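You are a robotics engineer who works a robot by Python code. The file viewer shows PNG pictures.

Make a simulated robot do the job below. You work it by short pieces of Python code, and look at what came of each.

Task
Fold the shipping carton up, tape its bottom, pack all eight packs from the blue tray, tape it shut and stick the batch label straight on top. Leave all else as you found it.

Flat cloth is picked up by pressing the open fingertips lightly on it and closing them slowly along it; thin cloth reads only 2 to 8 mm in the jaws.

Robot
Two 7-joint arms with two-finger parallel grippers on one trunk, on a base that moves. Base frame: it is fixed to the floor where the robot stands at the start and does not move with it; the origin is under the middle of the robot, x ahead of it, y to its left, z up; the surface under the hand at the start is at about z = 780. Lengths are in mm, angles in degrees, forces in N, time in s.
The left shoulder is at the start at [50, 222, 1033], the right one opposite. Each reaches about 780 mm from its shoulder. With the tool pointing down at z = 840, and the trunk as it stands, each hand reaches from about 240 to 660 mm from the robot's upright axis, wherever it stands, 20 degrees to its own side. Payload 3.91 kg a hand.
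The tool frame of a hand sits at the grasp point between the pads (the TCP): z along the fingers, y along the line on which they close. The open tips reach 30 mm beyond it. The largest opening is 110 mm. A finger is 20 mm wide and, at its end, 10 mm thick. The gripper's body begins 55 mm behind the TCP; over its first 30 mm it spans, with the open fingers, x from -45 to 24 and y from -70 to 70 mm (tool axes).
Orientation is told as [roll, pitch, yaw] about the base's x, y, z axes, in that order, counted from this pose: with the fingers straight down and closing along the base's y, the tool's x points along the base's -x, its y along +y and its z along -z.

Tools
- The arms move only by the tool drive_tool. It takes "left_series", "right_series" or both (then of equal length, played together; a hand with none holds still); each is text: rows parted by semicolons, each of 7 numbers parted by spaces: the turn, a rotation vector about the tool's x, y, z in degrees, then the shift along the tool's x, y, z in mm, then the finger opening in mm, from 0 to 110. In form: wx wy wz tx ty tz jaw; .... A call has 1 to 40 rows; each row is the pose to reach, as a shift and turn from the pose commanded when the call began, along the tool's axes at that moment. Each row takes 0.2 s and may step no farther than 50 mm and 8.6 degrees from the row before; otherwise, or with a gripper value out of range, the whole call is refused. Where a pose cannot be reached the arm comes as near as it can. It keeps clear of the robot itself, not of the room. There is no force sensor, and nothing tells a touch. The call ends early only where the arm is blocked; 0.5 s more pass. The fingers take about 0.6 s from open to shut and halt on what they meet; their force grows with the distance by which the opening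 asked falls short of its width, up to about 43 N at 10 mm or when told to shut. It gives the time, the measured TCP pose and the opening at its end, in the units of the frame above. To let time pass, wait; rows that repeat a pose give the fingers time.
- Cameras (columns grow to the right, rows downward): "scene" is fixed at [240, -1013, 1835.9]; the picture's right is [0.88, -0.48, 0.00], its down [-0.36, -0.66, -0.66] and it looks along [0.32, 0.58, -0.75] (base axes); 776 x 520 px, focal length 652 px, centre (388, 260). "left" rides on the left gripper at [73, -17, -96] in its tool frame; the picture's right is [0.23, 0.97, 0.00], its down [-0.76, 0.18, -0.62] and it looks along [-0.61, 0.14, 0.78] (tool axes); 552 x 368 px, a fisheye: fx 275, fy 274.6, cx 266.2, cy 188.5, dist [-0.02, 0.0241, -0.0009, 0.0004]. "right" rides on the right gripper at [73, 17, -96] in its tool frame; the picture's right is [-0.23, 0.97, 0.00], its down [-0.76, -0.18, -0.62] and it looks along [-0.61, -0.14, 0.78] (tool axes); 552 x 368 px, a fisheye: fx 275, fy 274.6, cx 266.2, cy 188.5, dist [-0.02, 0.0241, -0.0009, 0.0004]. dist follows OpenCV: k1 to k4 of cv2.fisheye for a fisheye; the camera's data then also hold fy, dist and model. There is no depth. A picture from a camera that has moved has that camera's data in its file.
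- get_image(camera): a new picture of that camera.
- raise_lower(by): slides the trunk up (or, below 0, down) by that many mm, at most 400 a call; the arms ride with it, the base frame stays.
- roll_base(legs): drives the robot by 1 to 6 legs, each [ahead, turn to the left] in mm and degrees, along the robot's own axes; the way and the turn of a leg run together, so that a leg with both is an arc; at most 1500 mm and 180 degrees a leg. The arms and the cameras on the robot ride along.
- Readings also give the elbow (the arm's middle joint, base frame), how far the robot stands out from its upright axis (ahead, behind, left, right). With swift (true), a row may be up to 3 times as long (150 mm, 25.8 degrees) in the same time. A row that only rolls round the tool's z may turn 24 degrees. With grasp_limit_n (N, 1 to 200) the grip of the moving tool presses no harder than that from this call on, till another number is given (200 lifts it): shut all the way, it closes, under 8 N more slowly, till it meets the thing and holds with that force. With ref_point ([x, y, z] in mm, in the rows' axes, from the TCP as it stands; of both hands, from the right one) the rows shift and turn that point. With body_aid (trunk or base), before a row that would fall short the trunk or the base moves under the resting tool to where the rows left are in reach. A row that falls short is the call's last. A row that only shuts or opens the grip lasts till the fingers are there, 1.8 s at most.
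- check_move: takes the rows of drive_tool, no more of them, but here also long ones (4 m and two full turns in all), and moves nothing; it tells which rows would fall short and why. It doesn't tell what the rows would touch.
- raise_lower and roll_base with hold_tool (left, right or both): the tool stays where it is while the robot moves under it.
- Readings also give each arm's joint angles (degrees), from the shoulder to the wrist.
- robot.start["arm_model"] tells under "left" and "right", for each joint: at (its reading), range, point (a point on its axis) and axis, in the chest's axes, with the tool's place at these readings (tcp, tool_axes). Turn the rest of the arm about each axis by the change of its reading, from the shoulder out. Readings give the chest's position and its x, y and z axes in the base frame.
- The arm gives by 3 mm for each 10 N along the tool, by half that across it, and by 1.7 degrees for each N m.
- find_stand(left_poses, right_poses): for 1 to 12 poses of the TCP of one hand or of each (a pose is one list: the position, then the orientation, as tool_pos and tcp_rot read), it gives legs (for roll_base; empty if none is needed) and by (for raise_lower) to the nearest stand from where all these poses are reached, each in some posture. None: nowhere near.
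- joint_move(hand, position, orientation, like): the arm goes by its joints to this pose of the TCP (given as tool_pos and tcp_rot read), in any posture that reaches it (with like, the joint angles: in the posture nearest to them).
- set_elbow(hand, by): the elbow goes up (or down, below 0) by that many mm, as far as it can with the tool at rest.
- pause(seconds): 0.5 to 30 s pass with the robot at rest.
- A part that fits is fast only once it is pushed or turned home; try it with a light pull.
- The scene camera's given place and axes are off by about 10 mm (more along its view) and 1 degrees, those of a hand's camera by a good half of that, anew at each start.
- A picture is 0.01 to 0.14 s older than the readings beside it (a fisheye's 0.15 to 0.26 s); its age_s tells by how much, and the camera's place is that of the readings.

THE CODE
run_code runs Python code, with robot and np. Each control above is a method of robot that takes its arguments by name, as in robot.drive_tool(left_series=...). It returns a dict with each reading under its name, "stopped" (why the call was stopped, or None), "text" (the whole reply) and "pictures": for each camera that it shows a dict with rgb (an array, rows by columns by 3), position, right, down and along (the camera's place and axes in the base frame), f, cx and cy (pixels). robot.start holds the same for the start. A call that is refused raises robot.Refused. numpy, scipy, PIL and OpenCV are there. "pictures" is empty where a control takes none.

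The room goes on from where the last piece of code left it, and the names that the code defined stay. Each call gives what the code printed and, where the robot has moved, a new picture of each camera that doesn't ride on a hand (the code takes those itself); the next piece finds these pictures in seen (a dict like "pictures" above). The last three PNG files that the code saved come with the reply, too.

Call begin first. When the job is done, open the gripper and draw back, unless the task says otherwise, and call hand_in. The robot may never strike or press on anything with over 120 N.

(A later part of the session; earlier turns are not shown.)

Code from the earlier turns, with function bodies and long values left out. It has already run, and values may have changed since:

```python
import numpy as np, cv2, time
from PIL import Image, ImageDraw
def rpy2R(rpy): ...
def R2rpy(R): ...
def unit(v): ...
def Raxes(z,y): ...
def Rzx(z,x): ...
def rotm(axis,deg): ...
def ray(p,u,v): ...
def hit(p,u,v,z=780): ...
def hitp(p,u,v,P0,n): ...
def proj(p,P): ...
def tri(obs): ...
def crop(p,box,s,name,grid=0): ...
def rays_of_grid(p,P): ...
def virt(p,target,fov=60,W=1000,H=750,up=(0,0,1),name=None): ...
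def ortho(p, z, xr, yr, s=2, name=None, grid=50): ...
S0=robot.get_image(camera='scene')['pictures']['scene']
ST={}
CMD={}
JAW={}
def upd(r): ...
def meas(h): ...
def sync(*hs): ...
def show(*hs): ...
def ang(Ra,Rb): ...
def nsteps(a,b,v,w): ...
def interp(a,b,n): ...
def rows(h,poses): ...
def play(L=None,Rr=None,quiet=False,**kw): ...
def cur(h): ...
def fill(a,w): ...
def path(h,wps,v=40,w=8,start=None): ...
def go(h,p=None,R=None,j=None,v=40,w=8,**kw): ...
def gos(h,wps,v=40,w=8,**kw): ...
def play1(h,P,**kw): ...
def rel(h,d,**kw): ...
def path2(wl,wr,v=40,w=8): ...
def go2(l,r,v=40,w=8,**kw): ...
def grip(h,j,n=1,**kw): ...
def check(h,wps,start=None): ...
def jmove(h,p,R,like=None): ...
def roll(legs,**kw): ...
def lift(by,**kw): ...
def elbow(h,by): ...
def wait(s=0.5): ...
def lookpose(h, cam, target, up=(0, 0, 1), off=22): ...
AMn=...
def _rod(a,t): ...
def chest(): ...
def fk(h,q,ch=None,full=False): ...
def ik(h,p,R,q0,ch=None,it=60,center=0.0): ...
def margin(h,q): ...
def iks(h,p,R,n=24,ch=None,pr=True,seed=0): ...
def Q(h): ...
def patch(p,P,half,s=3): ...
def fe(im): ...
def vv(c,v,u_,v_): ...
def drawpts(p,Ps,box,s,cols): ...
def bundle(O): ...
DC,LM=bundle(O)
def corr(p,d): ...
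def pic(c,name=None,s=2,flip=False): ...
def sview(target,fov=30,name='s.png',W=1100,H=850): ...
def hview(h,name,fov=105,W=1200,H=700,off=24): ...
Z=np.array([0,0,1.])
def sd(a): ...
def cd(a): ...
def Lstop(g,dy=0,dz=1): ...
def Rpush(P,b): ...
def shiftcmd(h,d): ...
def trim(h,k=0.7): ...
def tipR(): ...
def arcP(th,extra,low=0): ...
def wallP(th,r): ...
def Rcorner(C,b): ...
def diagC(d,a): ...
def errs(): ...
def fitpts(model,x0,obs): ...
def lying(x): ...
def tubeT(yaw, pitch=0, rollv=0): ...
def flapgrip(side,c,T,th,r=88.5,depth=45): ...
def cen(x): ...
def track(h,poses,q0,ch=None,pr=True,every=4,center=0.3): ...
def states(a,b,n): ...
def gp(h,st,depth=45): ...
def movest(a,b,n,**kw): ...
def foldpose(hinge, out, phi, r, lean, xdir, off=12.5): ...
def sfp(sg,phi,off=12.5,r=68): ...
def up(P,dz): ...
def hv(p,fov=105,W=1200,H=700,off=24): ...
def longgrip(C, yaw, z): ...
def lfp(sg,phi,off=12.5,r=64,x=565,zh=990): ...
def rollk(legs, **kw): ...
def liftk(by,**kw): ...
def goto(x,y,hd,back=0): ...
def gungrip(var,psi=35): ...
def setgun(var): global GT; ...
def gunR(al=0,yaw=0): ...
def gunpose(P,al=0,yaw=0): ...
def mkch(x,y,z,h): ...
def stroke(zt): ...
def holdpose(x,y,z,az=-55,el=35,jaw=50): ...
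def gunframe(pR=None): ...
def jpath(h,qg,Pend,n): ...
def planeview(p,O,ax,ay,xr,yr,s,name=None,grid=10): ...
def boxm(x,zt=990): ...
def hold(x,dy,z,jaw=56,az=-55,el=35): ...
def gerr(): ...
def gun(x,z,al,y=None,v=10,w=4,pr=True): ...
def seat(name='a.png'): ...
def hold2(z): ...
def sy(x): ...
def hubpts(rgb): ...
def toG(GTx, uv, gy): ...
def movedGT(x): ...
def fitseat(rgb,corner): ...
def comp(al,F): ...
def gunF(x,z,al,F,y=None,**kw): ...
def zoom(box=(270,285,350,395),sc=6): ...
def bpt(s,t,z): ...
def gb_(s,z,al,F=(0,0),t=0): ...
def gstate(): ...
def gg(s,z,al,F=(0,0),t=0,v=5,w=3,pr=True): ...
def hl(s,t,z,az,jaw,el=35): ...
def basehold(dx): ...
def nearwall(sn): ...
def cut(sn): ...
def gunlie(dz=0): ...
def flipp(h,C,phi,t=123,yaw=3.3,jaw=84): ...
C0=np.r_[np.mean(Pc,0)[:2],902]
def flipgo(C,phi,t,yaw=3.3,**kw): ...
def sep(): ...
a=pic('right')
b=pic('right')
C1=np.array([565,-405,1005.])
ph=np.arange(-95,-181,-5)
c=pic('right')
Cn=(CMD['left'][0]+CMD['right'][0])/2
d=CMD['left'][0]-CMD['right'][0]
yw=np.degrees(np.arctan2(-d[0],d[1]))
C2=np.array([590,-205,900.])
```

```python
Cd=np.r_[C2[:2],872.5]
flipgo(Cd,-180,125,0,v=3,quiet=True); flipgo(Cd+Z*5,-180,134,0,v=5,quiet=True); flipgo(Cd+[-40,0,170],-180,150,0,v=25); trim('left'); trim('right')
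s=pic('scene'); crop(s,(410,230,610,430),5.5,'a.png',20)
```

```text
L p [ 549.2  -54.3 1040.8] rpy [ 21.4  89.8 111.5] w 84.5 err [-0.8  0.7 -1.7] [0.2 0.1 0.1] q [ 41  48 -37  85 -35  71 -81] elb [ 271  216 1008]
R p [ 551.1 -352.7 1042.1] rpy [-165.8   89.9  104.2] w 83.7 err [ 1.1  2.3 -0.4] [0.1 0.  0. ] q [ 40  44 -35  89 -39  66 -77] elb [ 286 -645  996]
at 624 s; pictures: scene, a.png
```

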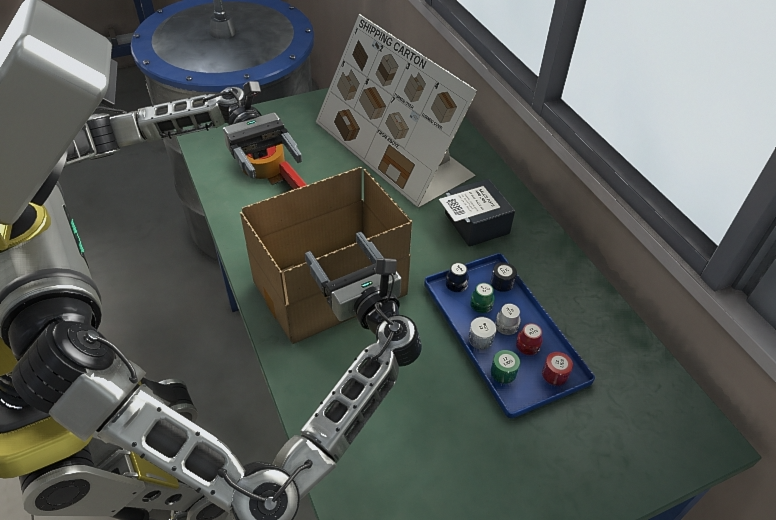

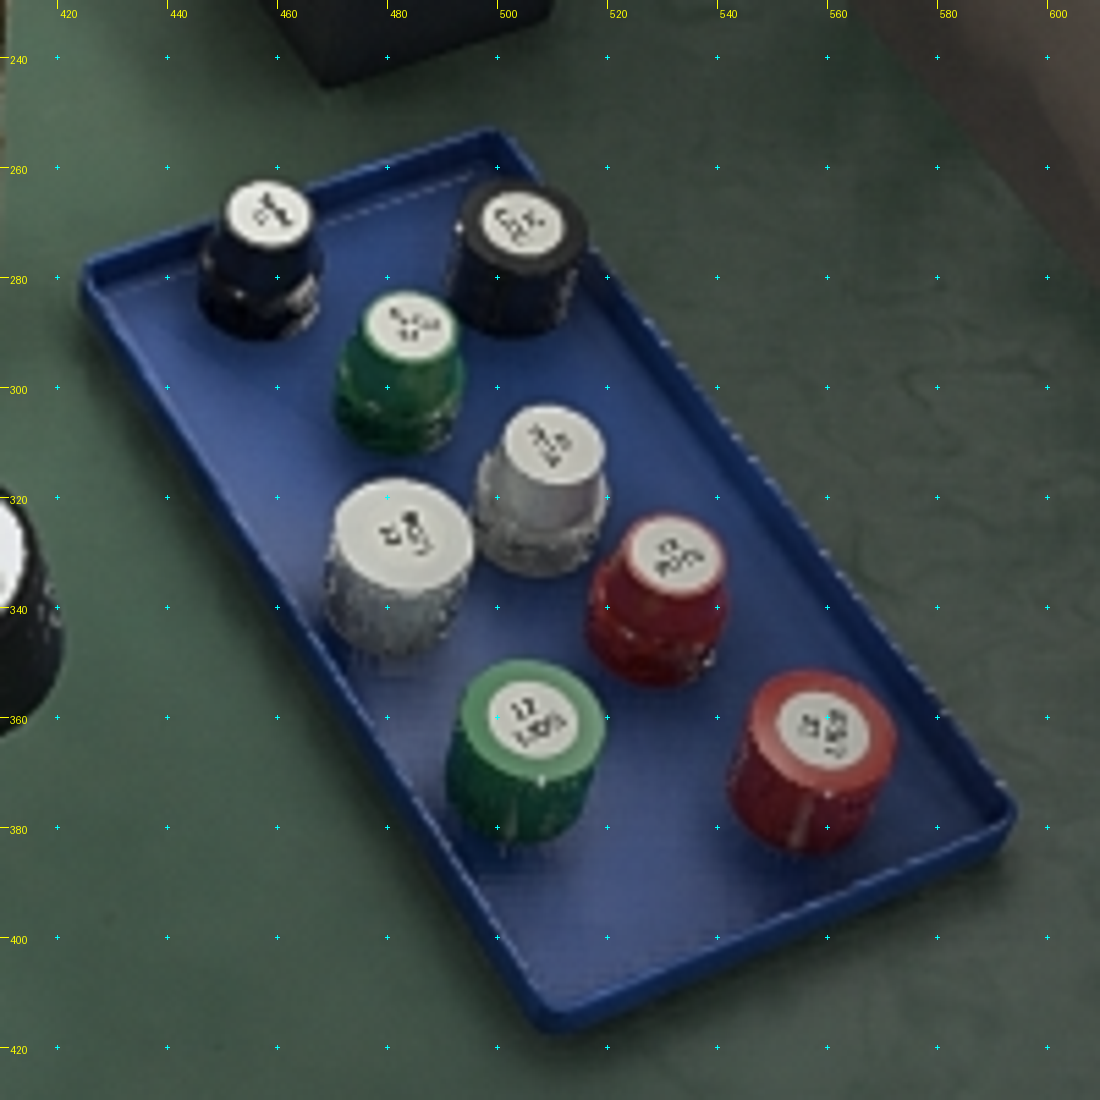

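```python
liftk(60)
go2(((480,60,1200),),((480,-480,1200),),quiet=True)
jmove('right',(480,-480,1180),(0,-15,0),like=[95,50,-75,110,100,-95,55])
go('left',*holdpose(520,20,1170,-60,50,110),quiet=True)
goto(165,-310,0); show()
```

```text
None [76.8, -222.8, 1214.7] [-456.0, 27.0] []
R p [ 480.1 -480.2 1179. ] rpy [  0.  -15.2   0. ] w 83.7 err [0. 0. 0.] [0. 0. 0.] q [ 100   62  -70  117   95 -105   56] elb [ 281 -699 1242]
[[  0. -45.]
 [125.   0.]
 [  0.  45.]]
stopped in leg 2: the robot was blocked (the scanner: something stands in the base's way); the commanded pose is now the measured one [150.1, -293.3, -45.1] [509.0, 293.0, 561.0, 544.0] ["stopped in leg 2: the robot was blocked (the scanner: something stands in the base's way); the commanded pose is now the measured one"]
L p [ 637.2 -427.7 1198.9] rpy [ 0.  40.1 74.8] w 110.0 err [ 0.7 -0.1 -0.7] [0.  0.  0.4] q [ 71  66 -39 107 -74  86 -18] elb [ 622  -75 1182]
R p [ 248.1 -761.2 1178.2] rpy [ -0.1 -15.2 -45.4] w 83.7 err [ 0.4 -0.3 -0.1] [0.  0.  0.1] q [ 100   62  -70  117   95 -105   56] elb [ -46 -772 1245]
at 641 s; pictures: scene
```

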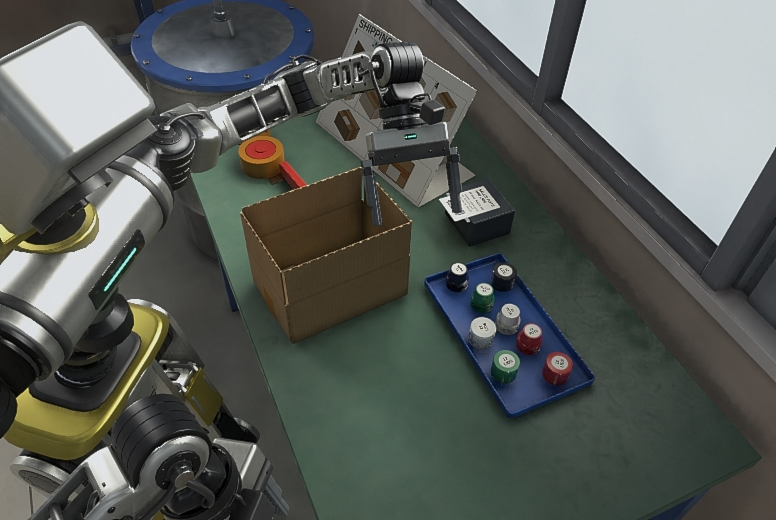

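```python
import inspect
p=pic('scene','a.png',1.6)
for k,v in ST.items():
    if k!='last': print(k,v)
print(AMn['right']['rng'],AMn['left']['rng'])
print(CMD, JAW)
```

```text
stopped stopped in leg 2: the robot was blocked (the scanner: something stands in the base's way); the commanded pose is now the measured one
time 640.5
left_tool_pos [637.2, -427.7, 1198.9]
left_tcp_rot [0.0, 40.1, 74.8]
left_width 110.0
left_joint angles [70.9, 66.4, -39.3, 107.3, -73.6, 85.9, -18.1]
left_elbow [622.0, -75.3, 1182.2]
right_tool_pos [248.1, -761.2, 1178.2]
right_tcp_rot [-0.1, -15.2, -45.4]
right_width 83.7
right_joint angles [99.7, 62.0, -69.7, 117.2, 94.8, -105.0, 55.6]
right_elbow [-46.4, -772.5, 1245.4]
trunk travel left (down, up) [-453.0, 29.0]
robot x, y, heading [150.1, -293.3, -45.1]
stands out [509.0, 293.0, 561.0, 544.0]
chest position [148.6, -295.5, 1210.7]
chest axes [[0.706, -0.7082, 0.0], [0.7082, 0.706, 0.0], [0.0, 0.0, 1.0]]
arm_model {'left': {'at': [105.28, 23.06, -72.62, 94.7, -72.91, 111.41, -102.96], 'range': [[-66.0, 170.0], [-23.0, 147.0], [-147.0, 147.0], [2.0, 144.0], [-164.0, 164.0], [-115.0, 115.0], [-172.0, 172.0]], 'point': [[50.0, 157.8, 0.0], [50.0, 222.2, 0.0], [129.2, 257.2, 21.6], [319.8, 321.3, 79.9], [357.1, 244.0, 119.0], [397.9, 66.4, 190.6], [397.9, 66.3, 135.6]], 'axis': [[0.0, -1.0, 0.0], [-0.2635, 0.0, 0.9647], [-0.8875, -0.3918, -0.2424], [0.3644, -0.2748, -0.8898], [-0.2083, 0.9072, -0.3655], [0.9747, 0.2237, -0.0002], [0.0001, 0.0006, 1.0]], 'slides': [False, False, False, False, False, False, False], 'tcp': [397.9, 66.3, 0.6], 'tool_axes': [[-1.0, 0.0006, 0.0001], [0.0006, 1.0, -0.0006], [-0.0001, -0.0006, -1.0]]}, 'right': {'at': [-18.22, 133.86, 33.62, 107.07, -48.17, 85.43, -144.54], 'range': [[-66.0, 170.0], [-23.0, 147.0], [-147.0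, 147.0], [2.0, 144.0], [-164.0, 164.0], [-115.0, 115.0], [-172.0, 172.0]], 'point': [[50.0, -157.8, 0.0], [50.0, -222.2, 0.0], [69.3, -286.6, 58.8], [132.8, -429.2, 198.2], [217.1, -387.4, 204.2], [376.1, -274.1, 188.6], [376.1, -274.0, 133.6]], 'axis': [[0.0, -1.0, 0.0], [-0.9498, 0.0, 0.3127], [0.2167, -0.7211, 0.6581], [-0.3382, 0.5769, 0.7435], [0.8118, 0.5785, -0.0796], [-0.5802, 0.8144, 0.0011], [-0.0006, 0.0009, -1.0]], 'slides': [False, False, False, False, False, False, False], 'tcp': [376.0, -273.9, -1.4], 'tool_axes': [[-1.0, -0.0001, 0.0006], [-0.0001, 1.0, 0.0009], [-0.0006, 0.0009, -1.0]]}}
left joints allow a turn about the tool's z of [150.0, -190.0]
left hand out of reach, approached as far as the arm can row 1 (row 1: joint 7 at its end (1 is at the shoulder); short by 14.0 mm and 6.0 degrees)
right joints allow a turn about the tool's z of [260.0, -130.0]
right hand out of reach, approached as far as the arm can row 1 (row 1: joint 2 at its end (1 is at the shoulder); short by 31.0 mm and 1.0 degrees)
stopped in leg 2 the robot was blocked (the scanner: something stands in the base's way); the commanded pose is now the measured one
[[ -66.  170.]
 [ -23.  147.]
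 [-147.  147.]
 [   2.  144.]
 [-164.  164.]
 [-115.  115.]
 [-172.  172.]] [[ -66.  170.]
 [ -23.  147.]
 [-147.  147.]
 [   2.  144.]
 [-164.  164.]
 [-115.  115.]
 [-172.  172.]]
{'left': (array([ 636.5, -427.6, 1199.6]), array([[-0.2, -1. , -0.2],
       [-0.7,  0.3, -0.6],
       [ 0.6, -0. , -0.8]])), 'right': (array([ 247.7, -760.9, 1178.3]), array([[-0.7,  0.7,  0.2],
       [ 0.7,  0.7, -0.2],
       [-0.3, -0. , -1. ]]))} {'left': np.float64(110.0), 'right': np.float64(84.0)}
at 641 s; pictures: a.png
```

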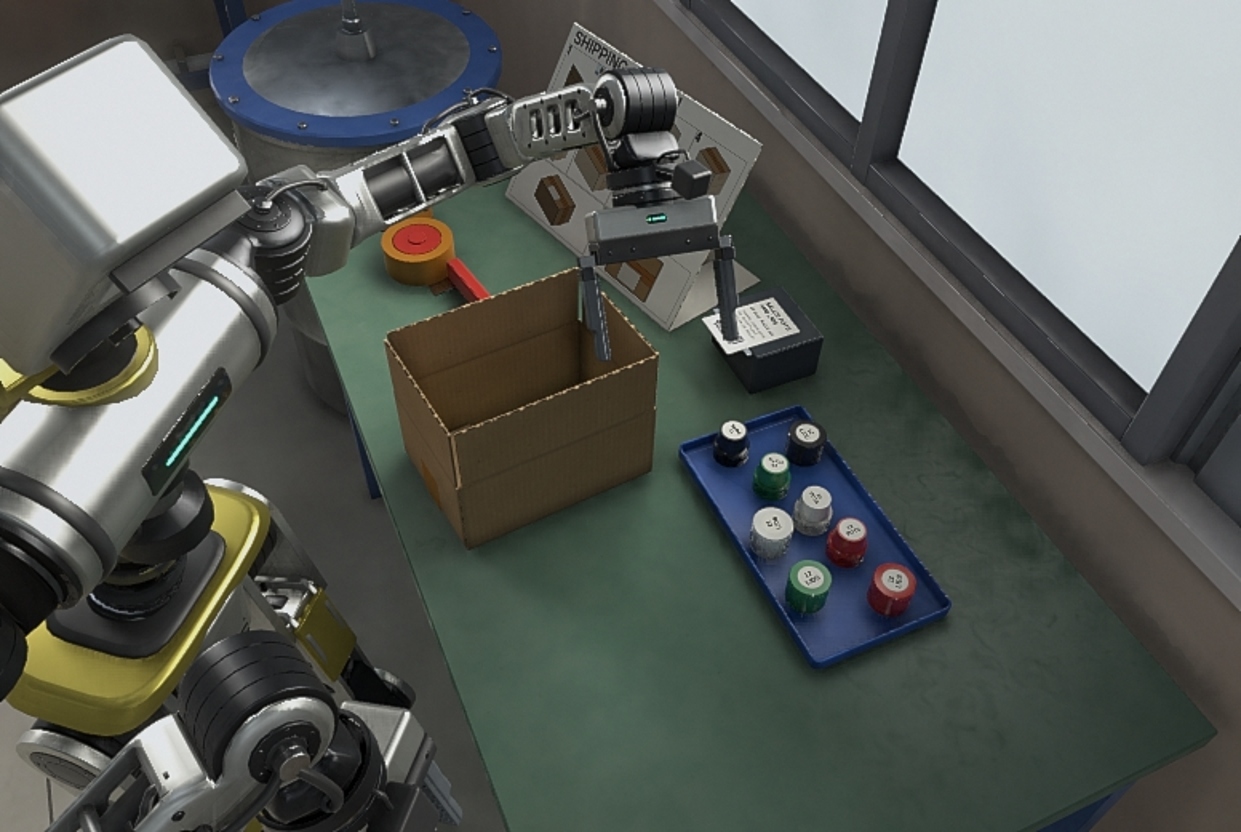

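```python
def pose(): return ST['robot x, y, heading']
rollk([[-100,0]]); print(pose())
x,y,h=pose(); tx,ty=-2,-398
a=np.degrees(np.arctan2(y-ty,x-tx)); L=np.hypot(x-tx,y-ty)
rollk([[0,a-h],[-L,0],[0,27-a]]); print(pose()); show()
```

```text
None [78.5, -223.5, -45.1] [509.0, 293.0, 561.0, 544.0] []
[78.5, -223.5, -45.1]
None [1.7, -400.5, 28.1] [509.0, 293.0, 561.0, 544.0] []
[1.7, -400.5, 28.1]
L p [ 269.2   31.6 1198.8] rpy [  0.   40.1 148.1] w 110.0 err [ 0.3  0.7 -0.7] [-0.   0.   0.4] q [ 71  66 -39 107 -74  86 -18] elb [ -72  119 1184]
R p [ 477.6 -437.9 1178.9] rpy [  0.  -15.1  27.9] w 83.7 err [ 0.4  0.3 -0.1] [0.  0.  0.1] q [ 100   62  -70  117   95 -105   56] elb [ 403 -722 1246]
at 650 s; pictures: scene
```

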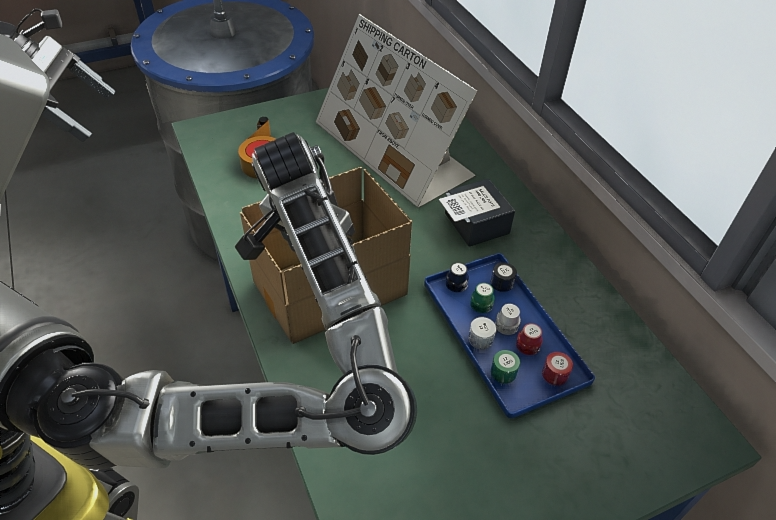

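```python
rollk([[140,0]]); print(pose()); show()
x,y,h=pose(); print('edge dist',(397+(y+369)*0.156-x)*0.988)
```

```text
None [121.9, -333.7, 28.2] [510.0, 293.0, 561.0, 544.0] []
[121.9, -333.7, 28.2]
L p [ 390.9   97.1 1197.8] rpy [  0.   40.2 148.2] w 110.0 err [ 0.3  0.7 -0.7] [-0.   0.   0.4] q [ 71  66 -39 107 -74  86 -18] elb [  47  184 1181]
R p [ 599.5 -371.3 1178.2] rpy [  0.  -15.2  28.1] w 83.7 err [ 0.4  0.3 -0.1] [-0.   0.   0.1] q [ 100   62  -70  117   95 -105   56] elb [ 528 -656 1244]
edge dist 277.2395184
at 652 s; pictures: scene
```

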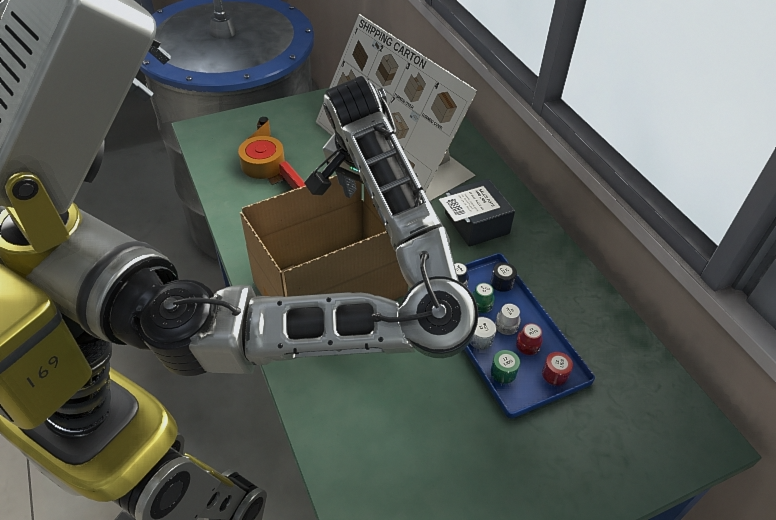

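```python
trim('right')
gos('right',[((680,-420,1120),(0,-5,10),70),((750,-400,980),(0,0,0),70)],v=40)
wait(0.6); T1=pic('right'); 
ortho(T1,830,(720,970),(-670,-280),s=3,name='a.png')
go('right',(760,-560,960),(0,0,0)); wait(0.6); T2=pic('right')
ortho(T2,830,(720,970),(-670,-280),s=3,name='b.png')
hv(T2); Image.fromarray(hv(T2)['rgb']).save('c.png')
```

```text
R p [ 750.2 -400.3  980.6] rpy [0.1 0.1 0.2] w 69.7 err [ 0.2 -0.3  0.6] [0.1 0.1 0.2] q [ 79  52 -81  74  84 -89  50] elb [ 552 -610 1181]
R p [ 760.2 -560.1  959.9] rpy [ 0.4 -0.1  0.3] w 69.7 err [ 0.2 -0.1 -0.1] [ 0.4 -0.1  0.3] q [ 72  71 -78  74  86 -84  31] elb [ 504 -692 1179]
at 656 s; pictures: scene, a.png, b.png, c.png
```

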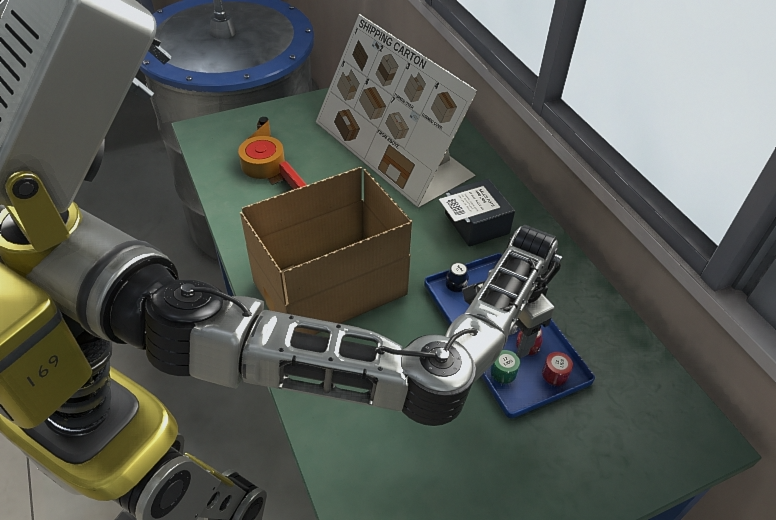

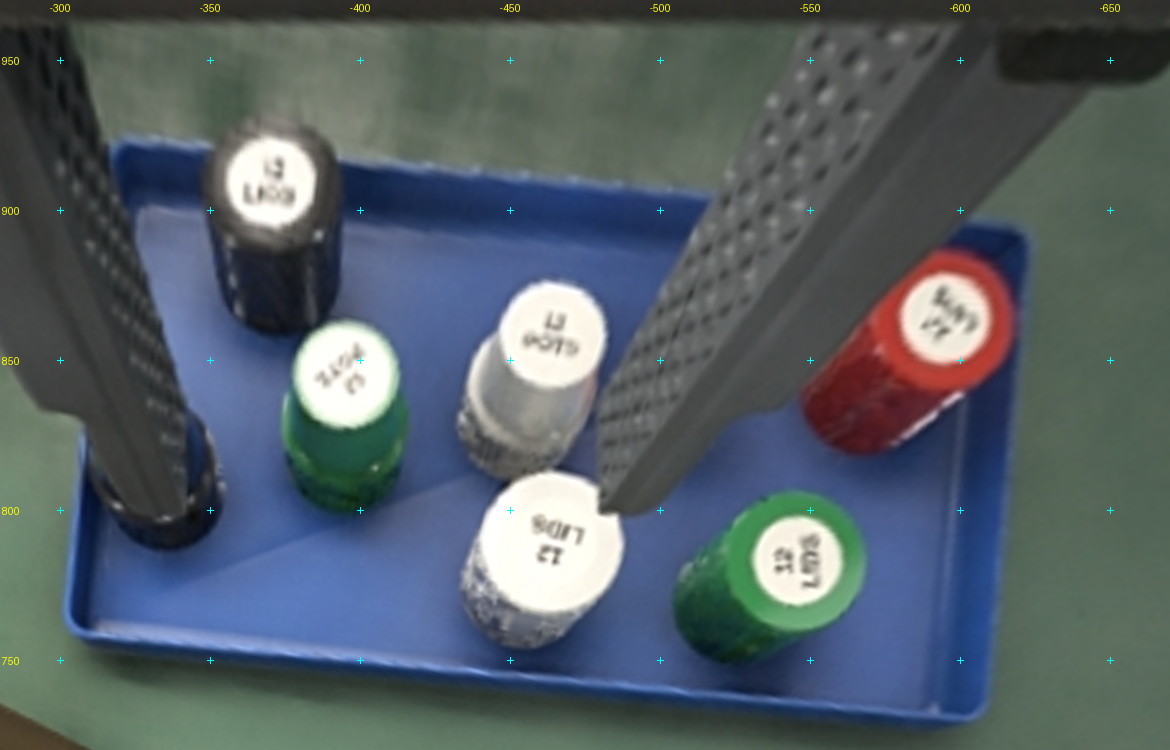

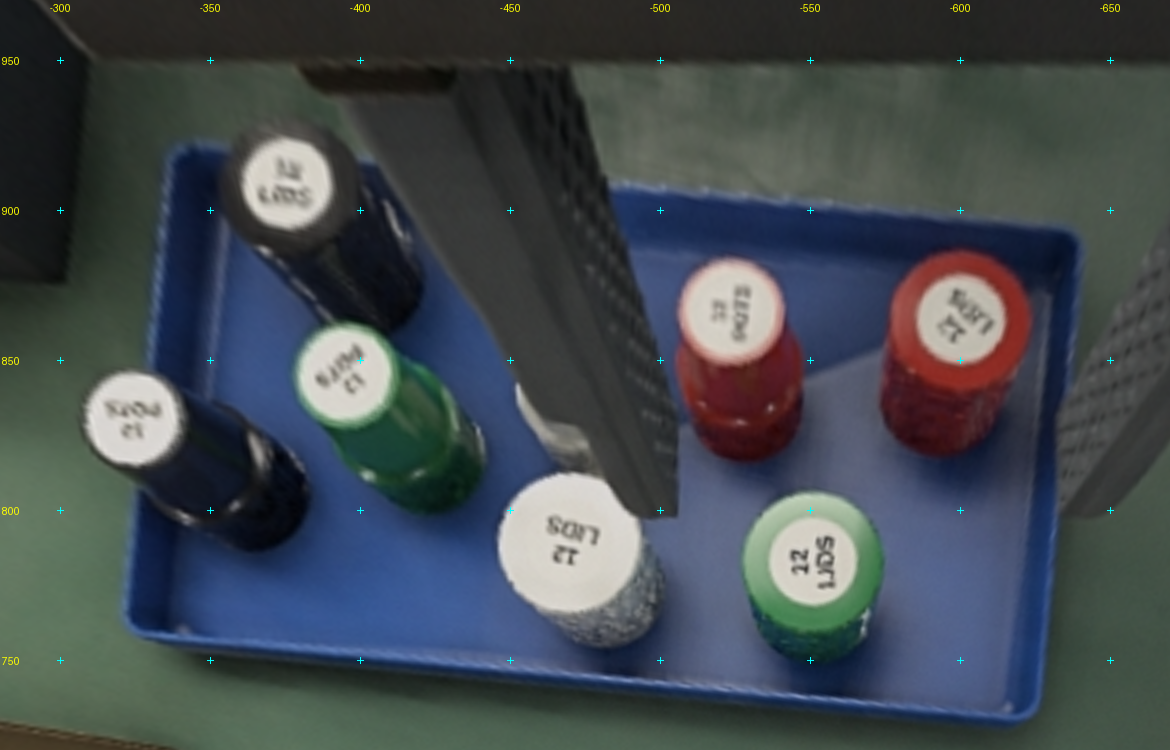

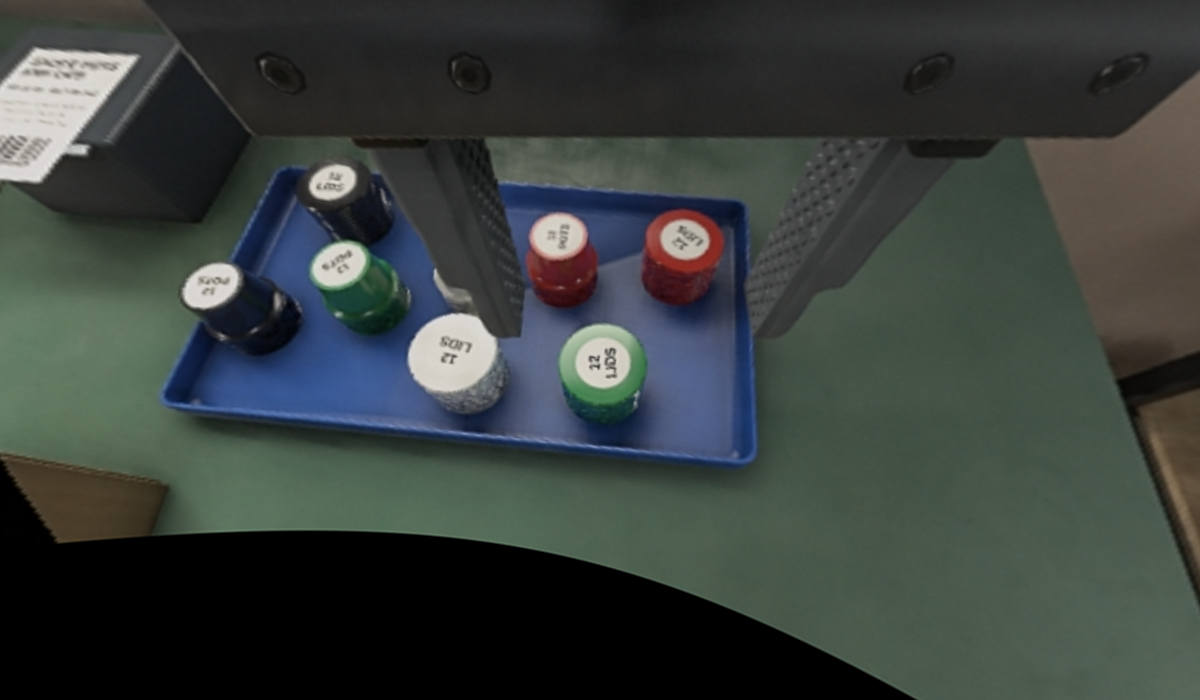

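```python
def o2uv(p,u,v,z=830,x1=970,y1=-280,s=3): return proj(p,[x1-v/s,y1-u/s,z])
Sc=corr(dict(S0),DC['scene']) if False else pic('scene')
sc={'kp':(458.5,268.5),'kl':(504.5,270),'gp':(484,289),'wp':(510.3,310.5),'wl':(482.8,326.8),'rp':(532.3,330.3),'gl':(506.5,360.3),'rl':(559.3,362.3)}
o1={'kl':(272,182),'gp':(346,375),'wp':(553,335),'wl':(552,541),'gl':(798,560),'rl':(945,318)}
o2={'kl':(287,184),'kp':(133,418),'gp':(346,375),'wl':(570,541),'rp':(731,310),'gl':(813,561),'rl':(961,319)}
PK={}
for k in sc:
    ob=[(T,*o2uv(T,*o[k])) for T,o in((T1,o1),(T2,o2)) if k in o]
    X,res=tri(ob+[(Sc,*sc[k])]); 
    print(k,X,res, tri(ob)[0] if len(ob)>1 else '')
    PK[k]=X
gos('right',[((700,-450,1080),(0,0,0),70),((590,-230,1100),(0,20,0),110)])
wait(0.6); B1=pic('right'); Image.fromarray(hv(B1)['rgb']).save('a.png')
ortho(B1,992,(420,760),(-340,-70),s=3,name='b.png')
```

```text
kp [ 829.8 -325.8  831.6] [0.1 0.1] 
kl [ 916.5 -369.8  822.7] [0.3 0.5 0.7] [ 915.8 -370.1  822.9]
gp [ 845.1 -395.3  830.1] [0.1 0.1 0.2] [ 845.  -395.3  830. ]
wp [ 859.1 -464.5  829.4] [0.2 0.2] 
wl [ 793.4 -466.6  821.3] [0.1 0.3 0.3] [ 793.8 -466.7  820.8]
rp [ 867.1 -523.6  829.8] [0.2 0.2] 
gl [ 786.6 -551.   822.2] [0.1 0.3 0.2] [ 786.5 -551.   822. ]
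rl [ 870.4 -602.   821.6] [0.2 0.3 0.4] [ 870.6 -602.3  821.2]
R p [ 589.2 -228.5 1103.1] rpy [ 0.  20.   0.1] w 110.1 err [-0.8  1.5  3.1] [-0.   0.   0.1] q [  92   31  -80   80  110 -105   82] elb [ 572 -498 1225]
at 660 s; pictures: scene, a.png, b.png
```

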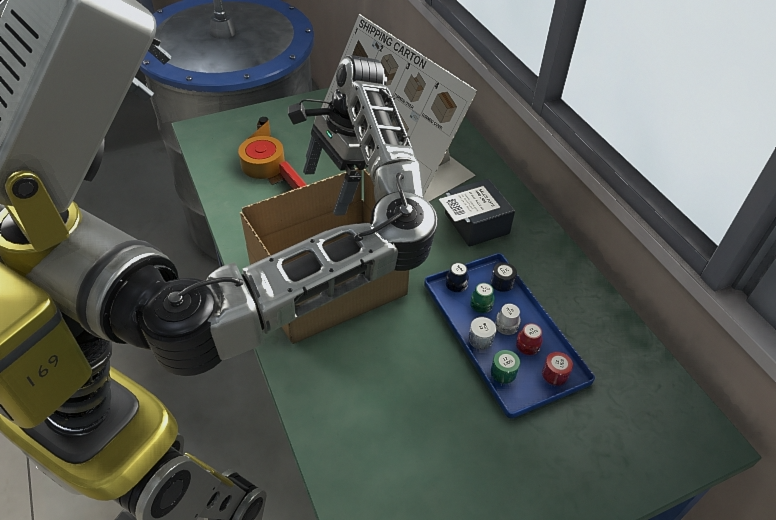

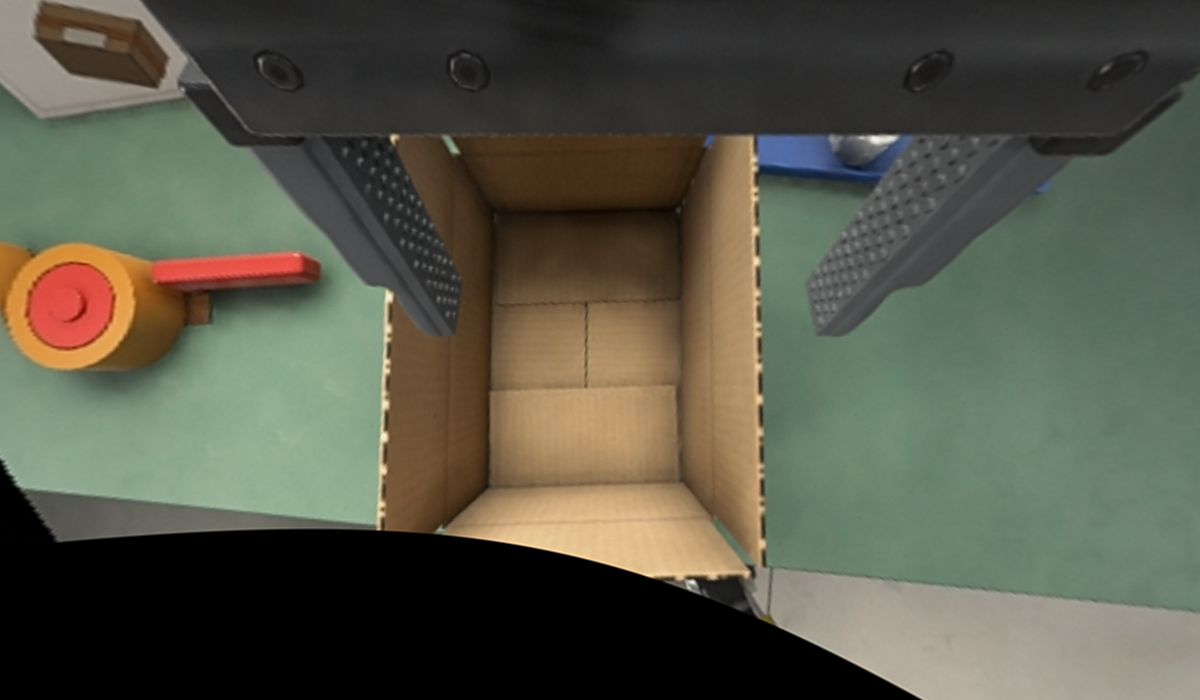

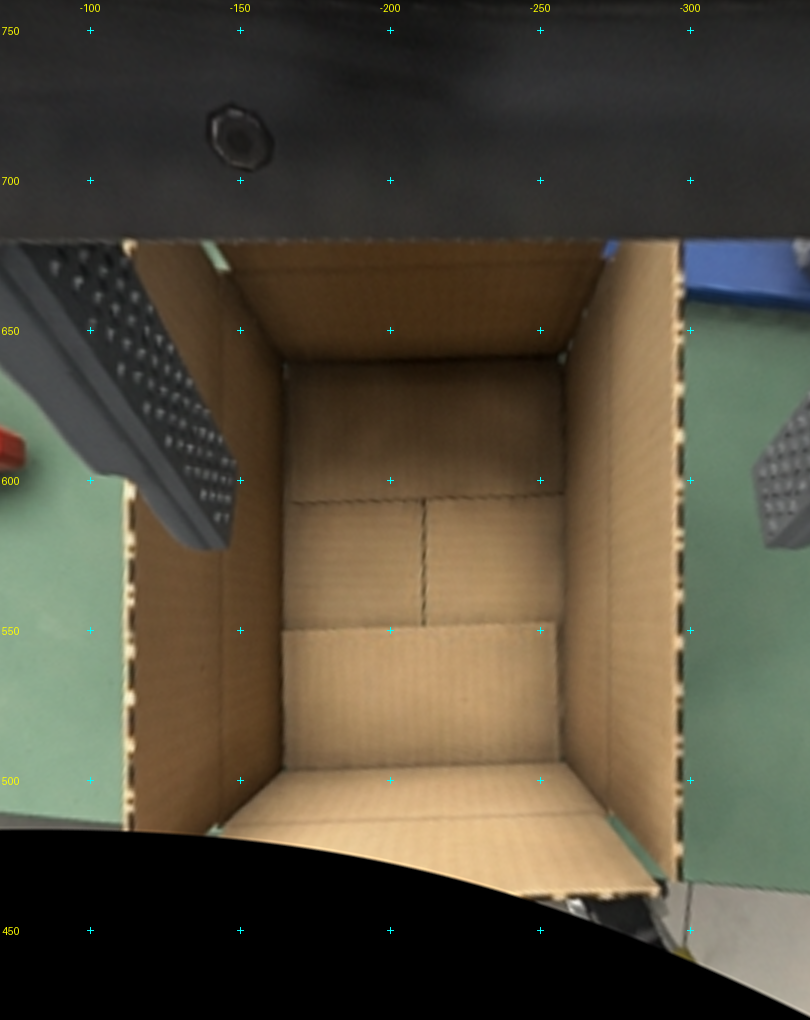

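```python
cs=[hit(B1,*o2uv(B1,u,v,992,760,-70),786) for u,v in[(285,363),(565,355),(283,771),(563,762)]]
print(np.round(cs,1), np.mean(cs,0))
print([np.round(hit(B1,*o2uv(B1,u,v,992,760,-70),786),1) for u,v in[(290,502),(560,494),(285,630),(555,622)]])
Sx=pic('scene')
BC=np.array([np.mean(cs,0)[0],-204.5,0])
def gpts(jaw):
    P=[]
    for x in(-45,-10,24):
        for y in np.linspace(-70,70,8):
            for z in(-55,-85): P.append((x,y,z,0))
    for x in(58,93):
        for y in(-3,37):
            for z in(-78,-118): P.append((x,y,z,0))
    for s in(-1,1):
        for x in(-10,10):
            for z,t in((30,10),(15,11),(0,16),(-25,19),(-50,22)): P.append((x,s*(jaw/2+t),z,0))
    P+=[(0,0,-110,45),(0,0,-150,45),(0,0,-189,52)]
    return np.array(P,float)
def armpts(h,q,jaw):
    p,R,pts,ax=fk(h,q,None,True); G=gpts(jaw); W=np.c_[p+G[:,:3]@R.T,G[:,3]]
    F=[np.r_[pts[5]+(pts[3]-pts[5])*t,48] for t in np.linspace(0,1,14)]
    U=[np.r_[pts[3]+(pts[1]-pts[3])*t,55] for t in np.linspace(0,1,8)]
    return W,np.array(F+U)
def wallclr(W,C=None,zt=992):
    C=BC if C is None else C
    d=np.abs(W[:,:2]-C[:2])-[130.5,91.5]
    o=np.linalg.norm(np.maximum(d,0),axis=1)+np.minimum(d.max(1),0)   # signed plan distance to wall mid-line
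    dz=np.maximum(W[:,2]-zt,0)
    return np.hypot(o,dz)-1.5-W[:,3], o
def packpose(xy,ztop,yaw,lean,dg=11):
    R=rpy2R((0,-lean,yaw)); G=np.array([xy[0],xy[1],ztop-dg]); return G-18*R[:,2],R
def evalplace(dx,dy,yaw,lean,h=40,q0=None):
    p,R=packpose(BC[:2]+[dx,dy],786+h,yaw,lean)
    q,e=ik('right',p,R,q0 if q0 is not None else [85,40,-80,85,95,-90,60-yaw],center=0.3)
    W,F=armpts('right',q,60); c,o=wallclr(W); c2,_=wallclr(F)
    ins=o[W[:,2]<992].max()
    print((dx,dy,yaw,lean),'e%.0f'%e,np.round(q).astype(int),'grip clr %.1f (out %.1f) arm clr %.1f'%(c.min(),ins,c2.min()),'elb',np.round(fk('right',q,None,True)[2][3]).astype(int))
    return q
for a in[(95,0,0,20),(90,0,0,10),(-80,0,180,0),(-90,0,180,15),(55,60,90,25),(-55,60,90,25),(55,-60,-90,25),(-55,-60,-90,25),(0,30,90,0),(0,-30,-90,0),(0,30,90,10),(0,-30,-90,10)]: evalplace(*a)
```

```text
[[ 716.2 -116.7  786. ]
 [ 721.3 -294.9  786. ]
 [ 456.6 -115.4  786. ]
 [ 462.3 -293.6  786. ]] [ 589.1 -205.1  786. ]
[array([ 627.7, -119.9,  786. ]), array([ 632.8, -291.7,  786. ]), array([ 546.3, -116.7,  786. ]), array([ 551.4, -288.5,  786. ])]
(95, 0, 0, 20) e0 [ 64  24 -87  73  48 -73  85] grip clr 16.7 (out -18.2) arm clr -6.1 elb [ 544 -474 1089]
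(90, 0, 0, 10) e0 [ 66  22 -86  66  61 -73  76] grip clr 7.4 (out -8.9) arm clr 3.3 elb [ 546 -465 1097]
(-80, 0, 180, 0) e0 [ 65  25 -94  95  65 -78 -79] grip clr 4.0 (out -5.5) arm clr 3.3 elb [ 546 -482 1093]
(-90, 0, 180, 15) e0 [ 63  26 -90  86  81 -77 -91] grip clr 14.4 (out -15.9) arm clr -3.3 elb [ 544 -484 1087]
(55, 60, 90, 25) e0 [ 58  26 -77  69  73 -55 -23] grip clr 4.0 (out -5.5) arm clr -22.4 elb [ 536 -492 1070]
(-55, 60, 90, 25) e0 [ 54  30 -82  93  57 -56   3] grip clr 4.0 (out -5.5) arm clr -25.4 elb [ 529 -516 1058]
(55, -60, -90, 25) e0 [ 66  15 -89  55  66 -96 162] grip clr 4.0 (out -5.5) arm clr 2.1 elb [ 537 -429 1094]
(-55, -60, -90, 25) e14 [  45   16  -65   81   44 -114  171] grip clr 7.7 (out -9.2) arm clr -34.2 elb [ 492 -463 1013]
(0, 30, 90, 0) e0 [ 66  19 -89  73  70 -77  -6] grip clr 14.9 (out -16.5) arm clr 11.7 elb [ 543 -450 1096]
(0, -30, -90, 0) e0 [ 38  22 -48  86  41 -98 161] grip clr 14.9 (out -16.5) arm clr -24.2 elb [ 481 -501  998]
(0, 30, 90, 10) e0 [ 62  26 -85  81  67 -69  -6] grip clr 4.8 (out -6.3) arm clr -1.7 elb [ 543 -488 1085]
(0, -30, -90, 10) e0 [  45   18  -57   78   43 -103  164] grip clr 4.8 (out -6.3) arm clr -21.3 elb [ 498 -472 1018]
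at 660 s; pictures: none, as the robot has not moved
```

```python
def nullscan(h,p,R,q0,steps=40,ch=None):
    out=[]
    q,e=ik(h,p,R,q0,ch)
    if e>2: 
        q,e=ik(h,p,R,q0,ch,center=0.5)
        if e>2: return out
    out.append(q)
    for sg in(1,-1):
        qq=q.copy(); prev=None
        for i in range(steps):
            pp,RR,pts,axs=fk(h,qq,ch,True); J=np.r_[np.cross(axs,pp-pts).T,200*axs.T]
            n=np.linalg.svd(J)[2][-1]
            if prev is None: n=n*np.sign(n[2])*sg
            elif n@prev<0: n=-n
            prev=n; q2,e=ik(h,p,R,qq+6*n,ch)
            if e>1.5 or margin(h,q2)<1.5 : break
            qq=q2; out.append(qq)
    out.sort(key=lambda q:fk(h,q,ch,True)[2][3][2])
    return out
def evalplace(dx,dy,yaw,lean,h=40,q0=None):
    p,R=packpose(BC[:2]+[dx,dy],786+h,yaw,lean)
    qs=nullscan('right',p,R,q0 if q0 is not None else [90,25,-120,70,95,-70,60-yaw])
    print((dx,dy,yaw,lean),len(qs))
    for q in qs[len(qs)//2::max(1,len(qs)//8)]:
        W,F=armpts('right',q,60); c,o=wallclr(W); c2,_=wallclr(F)
        print('   ',np.round(q).astype(int),'grip %.0f arm %.0f'%(c.min(),c2.min()),'elb',np.round(fk('right',q,None,True)[2][3]).astype(int))
for a in[(95,0,0,15),(-90,0,180,15),(55,60,90,25),(-55,60,90,25),(55,-60,-90,25),(-55,-60,-90,25),(0,-30,-90,0)]: evalplace(*a)
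```

```text
(95, 0, 0, 15) 41
    [ 51  19 -62  69  38 -82  71] grip 9 arm -16 elb [ 515 -468 1040]
    [ 62  23 -82  69  52 -74  79] grip 9 arm -4 elb [ 541 -470 1084]
    [  74   22 -103   69   66  -65   85] grip 9 arm 11 elb [ 558 -459 1131]
    [  85   18 -124   69   81  -54   89] grip 9 arm 23 elb [ 562 -435 1176]
    [  93   10 -143   69   97  -42   89] grip 9 arm 33 elb [ 554 -400 1214]
(-90, 0, 180, 15) 33
    [ 63  26 -89  86  81 -78 -92] grip 14 arm -4 elb [ 543 -485 1085]
    [  73   24 -105   86   91  -67  -91] grip 14 arm 9 elb [ 558 -470 1128]
    [  83   20 -120   86  103  -57  -92] grip 14 arm 20 elb [ 564 -448 1171]
    [  92   15 -133   86  116  -48  -97] grip 14 arm 30 elb [ 560 -419 1208]
    [  98    8 -144   86  131  -40 -104] grip 14 arm 36 elb [ 548 -389 1238]
(55, 60, 90, 25) 46
    [ 53  25 -68  69  68 -59 -25] grip 4 arm -26 elb [ 525 -491 1052]
    [ 65  27 -89  69  81 -49 -21] grip 4 arm -16 elb [ 548 -489 1096]
    [  76   25 -110   69   96  -38  -21] grip 4 arm -7 elb [ 562 -473 1140]
    [  85   20 -128   69  115  -28  -26] grip 4 arm -1 elb [ 565 -448 1178]
    [  91   15 -141   69  136  -22  -37] grip 4 arm 5 elb [ 561 -423 1204]
(-55, 60, 90, 25) 41
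    [ 43  27 -67  93  51 -65  -4] grip 4 arm -35 elb [ 499 -519 1017]
    [ 57  30 -87  93  59 -54   5] grip 4 arm -23 elb [ 536 -513 1069]
    [  72   28 -107   93   65  -42   13] grip 4 arm -11 elb [ 559 -493 1125]
    [  86   22 -127   93   71  -29   23] grip 4 arm -1 elb [ 567 -457 1181]
    [  97   12 -144   93   72  -14   35] grip 4 arm 8 elb [ 557 -409 1230]
(55, -60, -90, 25) 43
    [  53   12  -61   55   39 -107  154] grip 4 arm -19 elb [ 508 -428 1045]
    [  62   15  -80   55   58 -100  160] grip 4 arm -4 elb [ 530 -431 1078]
    [  71   15 -100   55   76  -91  164] grip 4 arm 10 elb [ 544 -423 1116]
    [  80   11 -120   55   93  -82  165] grip 4 arm 15 elb [ 549 -405 1153]
    [  87    5 -140   55  112  -73  162] grip 4 arm 15 elb [ 543 -377 1184]
(-55, -60, -90, 25) 0
(0, -30, -90, 0) 25
    [  28   10  -29   86   22 -106  147] grip 15 arm -34 elb [ 430 -467  961]
    [  33   16  -38   86   32 -102  154] grip 15 arm -29 elb [ 457 -487  978]
    [ 38  22 -49  86  42 -98 161] grip 15 arm -24 elb [ 483 -502  999]
    [ 45  26 -60  86  50 -92 166] grip 15 arm -18 elb [ 506 -511 1025]
    [ 52  29 -72  86  58 -86 171] grip 15 arm -11 elb [ 527 -515 1054]
at 660 s; pictures: none, as the robot has not moved
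```

```python
def armpts(h,q,jaw,ch=None):
    p,R,pts,ax=fk(h,q,ch,True); G=gpts(jaw); W=np.c_[p+G[:,:3]@R.T,G[:,3]]
    F=[np.r_[pts[5]+(pts[3]-pts[5])*t,48] for t in np.linspace(0,1,14)]
    U=[np.r_[pts[3]+(pts[1]-pts[3])*t,55] for t in np.linspace(0,1,8)]
    return W,np.array(F+U)
def flipq(q):
    q=np.array(q,float); q[4]-=180*np.sign(q[4]); q[5]*=-1; q[6]=(q[6]+360)%360-180; return q
def ev(dx,dy,yaw,lean,ch,flip=False,h=40):
    p,R=packpose(BC[:2]+[dx,dy],786+h,yaw,lean)
    q0=np.array([90,25,-120,70,95,-70,70-yaw]); q0=flipq(q0) if flip else q0
    qs=nullscan('right',p,R,q0,ch=ch); s=''
    for t in(-90,-110,-130):
        if not qs: break
        q=min(qs,key=lambda q:abs(q[2]-t)); W,F=armpts('right',q,60,ch); s+=' | %s g%.0f a%.0f'%(np.round(q).astype(int),wallclr(W)[0].min(),wallclr(F)[0].min())
    print((dx,dy,yaw,lean),s)
LAY=[(95,0,0,15,0),(37,0,0,5,0),(-22,0,0,0,0),(-84,0,180,8,0),(52,55,90,15,0),(-52,55,90,15,0),(52,-55,-90,15,1),(-52,-55,-90,15,1)]
print(mkch(122,-334,1236,28.2))
for st in[(122,-334,1236,28.2),(130,-290,1236,50),(150,-200,1236,30)]:
    print(st); ch=mkch(*st)
    for a in LAY: ev(*a[:4],ch,a[4])
    sh=fk('right',Q('right'),ch,True)[2][1]; print(sh,{k:int(np.linalg.norm(v[:2]-sh[:2])) for k,v in PK.items()})
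m=AMn['right']; print(np.linalg.norm(m['pt'][3]-m['pt'][1]),np.linalg.norm(m['pt'][5]-m['pt'][3]))
```

```text
(array([ 122., -334., 1236.]), array([[ 0.9, -0.5,  0. ],
       [ 0.5,  0.9,  0. ],
       [ 0. ,  0. ,  1. ]]))
(122, -334, 1236, 28.2)
(95, 0, 0, 15)  | [ 65  21 -91  64  57 -68  80] g9 a6 | [  76   19 -112   64   71  -58   85] g9 a18 | [  85   13 -132   64   87  -48   88] g9 a29
(37, 0, 0, 5)  | [ 63  22 -89  71  64 -73  81] g20 a8 | [  75   21 -109   71   78  -62   85] g20 a20 | [  85   15 -129   71   94  -50   86] g20 a32
(-22, 0, 0, 0)  | [ 62  24 -90  80  66 -75  88] g14 a7 | [  75   22 -110   80   79  -63   92] g14 a20 | [  86   16 -128   80   93  -51   93] g14 a33
(-84, 0, 180, 8)  | [ 59  24 -89  86  70 -77 -89] g11 a2 | [  73   22 -108   86   83  -64  -85] g11 a17 | [  87   15 -130   86  100  -48  -86] g11 a31
(52, 55, 90, 15)  | [ 66  20 -91  60  79 -56 -20] g7 a8 | [  76   18 -112   60   96  -46  -20] g7 a19 | [  84   13 -130   60  115  -37  -24] g7 a29
(-52, 55, 90, 15)  | [ 58  24 -88  85  61 -62   2] g7 a-2 | [  72   22 -108   85   72  -50    9] g7 a13 | [  87   14 -131   85   86  -34   14] g7 a30
(52, -55, -90, 15)  | [  65   20  -90   61 -112   86  -17] g7 a6 | [  75   18 -110   61  -95   76  -15] g7 a17 | [  84   13 -130   61  -78   66  -15] g7 a27
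(-52, -55, -90, 15)  | [  61   24  -91   85 -116   90    3] g7 a-0 | [  74   22 -110   85 -102   78    7] g7 a14 | [  86   15 -129   85  -88   65    9] g7 a28
[ 271.1 -506.2 1236. ] {'kp': 587, 'kl': 659, 'gp': 584, 'wp': 589, 'wl': 523, 'rp': 596, 'gl': 517, 'rl': 606}
(130, -290, 1236, 50)
(95, 0, 0, 15)  | [ 58  63 -91  97  53 -64  98] g9 a15 | [  71   61 -109   97   57  -59  102] g9 a22 | [  87   57 -131   97   61  -50  108] g9 a31
(37, 0, 0, 5)  | [ 56  63 -89 103  61 -66  97] g20 a18 | [  73   62 -111  103   66  -58  101] g20 a27 | [  86   58 -129  103   70  -51  105] g20 a34
(-22, 0, 0, 0)  | [ 54  63 -89 110  62 -67 103] g14 a18 | [  71   61 -111  110   66  -59  107] g14 a27 | [  85   57 -128  110   69  -52  111] g14 a34
(-84, 0, 180, 8)  | [ 50  61 -88 114  66 -67 -74] g11 a14 | [  68   60 -110  114   70  -58  -70] g11 a24 | [  85   54 -131  114   74  -48  -66] g11 a31
(52, 55, 90, 15)  | [ 57  62 -89  95  71 -49  -3] g7 a15 | [  74   61 -112   95   77  -40    0] g7 a24 | [  86   57 -129   95   81  -33    3] g7 a31
(-52, 55, 90, 15)  | [ 52  61 -91 113  52 -53  22] g7 a12 | [  66   60 -108  113   53  -48   28] g7 a20 | [  83   55 -129  113   53  -39   37] g7 a31
(52, -55, -90, 15)  | [  57   63  -89   95 -110   78   -2] g7 a14 | [  73   61 -112   95 -103   70    0] g7 a23 | [  86   57 -129   95  -97   63    2] g7 a29
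(-52, -55, -90, 15)  | [  51   61  -90  113 -117   82   18] g7 a11 | [  69   59 -112  113 -112   73   21] g7 a21 | [  83   55 -129  113 -108   65   25] g7 a29
[ 332.4 -394.5 1236. ] {'kp': 502, 'kl': 584, 'gp': 512, 'wp': 531, 'wl': 466, 'rp': 550, 'gl': 480, 'rl': 576}
(150, -200, 1236, 30)
(95, 0, 0, 15)  | [ 58  49 -89  95  50 -67  86] g9 a9 | [  74   48 -111   95   57  -59   93] g9 a20 | [  88   41 -132   95   63  -48  101] g9 a31
(37, 0, 0, 5)  | [ 59  51 -92 100  60 -69  87] g20 a14 | [  72   49 -109  100   65  -61   91] g20 a23 | [  87   43 -130  100   72  -50   96] g20 a34
(-22, 0, 0, 0)  | [ 54  51 -89 108  60 -73  91] g14 a11 | [  71   50 -110  108   65  -63   97] g14 a22 | [  87   44 -130  108   71  -51  103] g14 a34
(-84, 0, 180, 8)  | [ 51  51 -88 114  64 -74 -85] g11 a7 | [  68   50 -109  114   69  -63  -80] g11 a19 | [  84   43 -129  114   74  -51  -76] g11 a31
(52, 55, 90, 15)  | [ 60  49 -91  92  72 -53 -14] g7 a11 | [  72   47 -108   92   78  -45  -11] g7 a20 | [  86   42 -129   92   87  -34   -9] g7 a31
(-52, 55, 90, 15)  | [ 52  51 -90 112  54 -58   8] g7 a5 | [  69   49 -111  112   56  -49   16] g7 a17 | [  85   42 -131  112   57  -38   26] g7 a30
(52, -55, -90, 15)  | [  58   49  -88   93 -116   84  -12] g7 a9 | [  74   47 -110   93 -107   74   -8] g7 a19 | [  87   42 -131   93  -97   62   -5] g7 a30
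(-52, -55, -90, 15)  | [  53   51  -91  112 -122   87    7] g7 a5 | [  70   49 -112  112 -116   77   12] g7 a16 | [  85   42 -132  112 -109   65   17] g7 a29
[ 304.4 -367.4 1236. ] {'kp': 527, 'kl': 612, 'gp': 541, 'wp': 563, 'wl': 498, 'rp': 583, 'gl': 515, 'rl': 612}
298.30869916916606 288.6919811840987
at 660 s; pictures: none, as the robot has not moved
```

```python
go('right',(560,-330,1130),(0,0,10),64)
rollk([[-50,0]]); x,y,h=pose(); tx,ty=128,-290
a=np.degrees(np.arctan2(ty-y,tx-x)); L=np.hypot(x-tx,y-ty); print(a,L)
rollk([[0,a-h],[L,0]]); print(pose())
liftk(ST['trunk travel left (down, up)'][1]-4); show(); print(ST['chest position'])
```

```text
R p [ 559.3 -330.1 1131.6] rpy [ 0.4 -0.1 10.2] w 63.7 err [-0.7 -0.1  1.6] [ 0.4 -0.   0.2] q [  96   52  -76  114  102 -105   82] elb [ 554 -609 1240]
None [80.6, -357.2, 28.2] [509.0, 293.0, 561.0, 509.0] []
54.80249671524524 82.2350290326452
None [127.0, -291.9, 54.7] [509.0, 293.0, 561.0, 508.0] []
[127.0, -291.9, 54.7]
None [128.5, -290.4, 1239.9] [-479.0, 4.0] []
L p [ 176.1  213.6 1221.4] rpy [  0.1  40.1 174.4] w 110.0 err [-0.   0.6 -0.5] [0.1 0.1 0.6] q [ 69  66 -38 108 -74  86 -18] elb [-169  142 1209]
R p [ 516.9  -90.9 1154.4] rpy [ 0.  -0.1 36.5] w 63.7 err [-0.6 -0.4  1.6] [0.4 0.2 0.2] q [  96   52  -76  114  101 -106   83] elb [ 636 -340 1261]
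[128.5, -290.4, 1239.9]
at 666 s; pictures: scene
```

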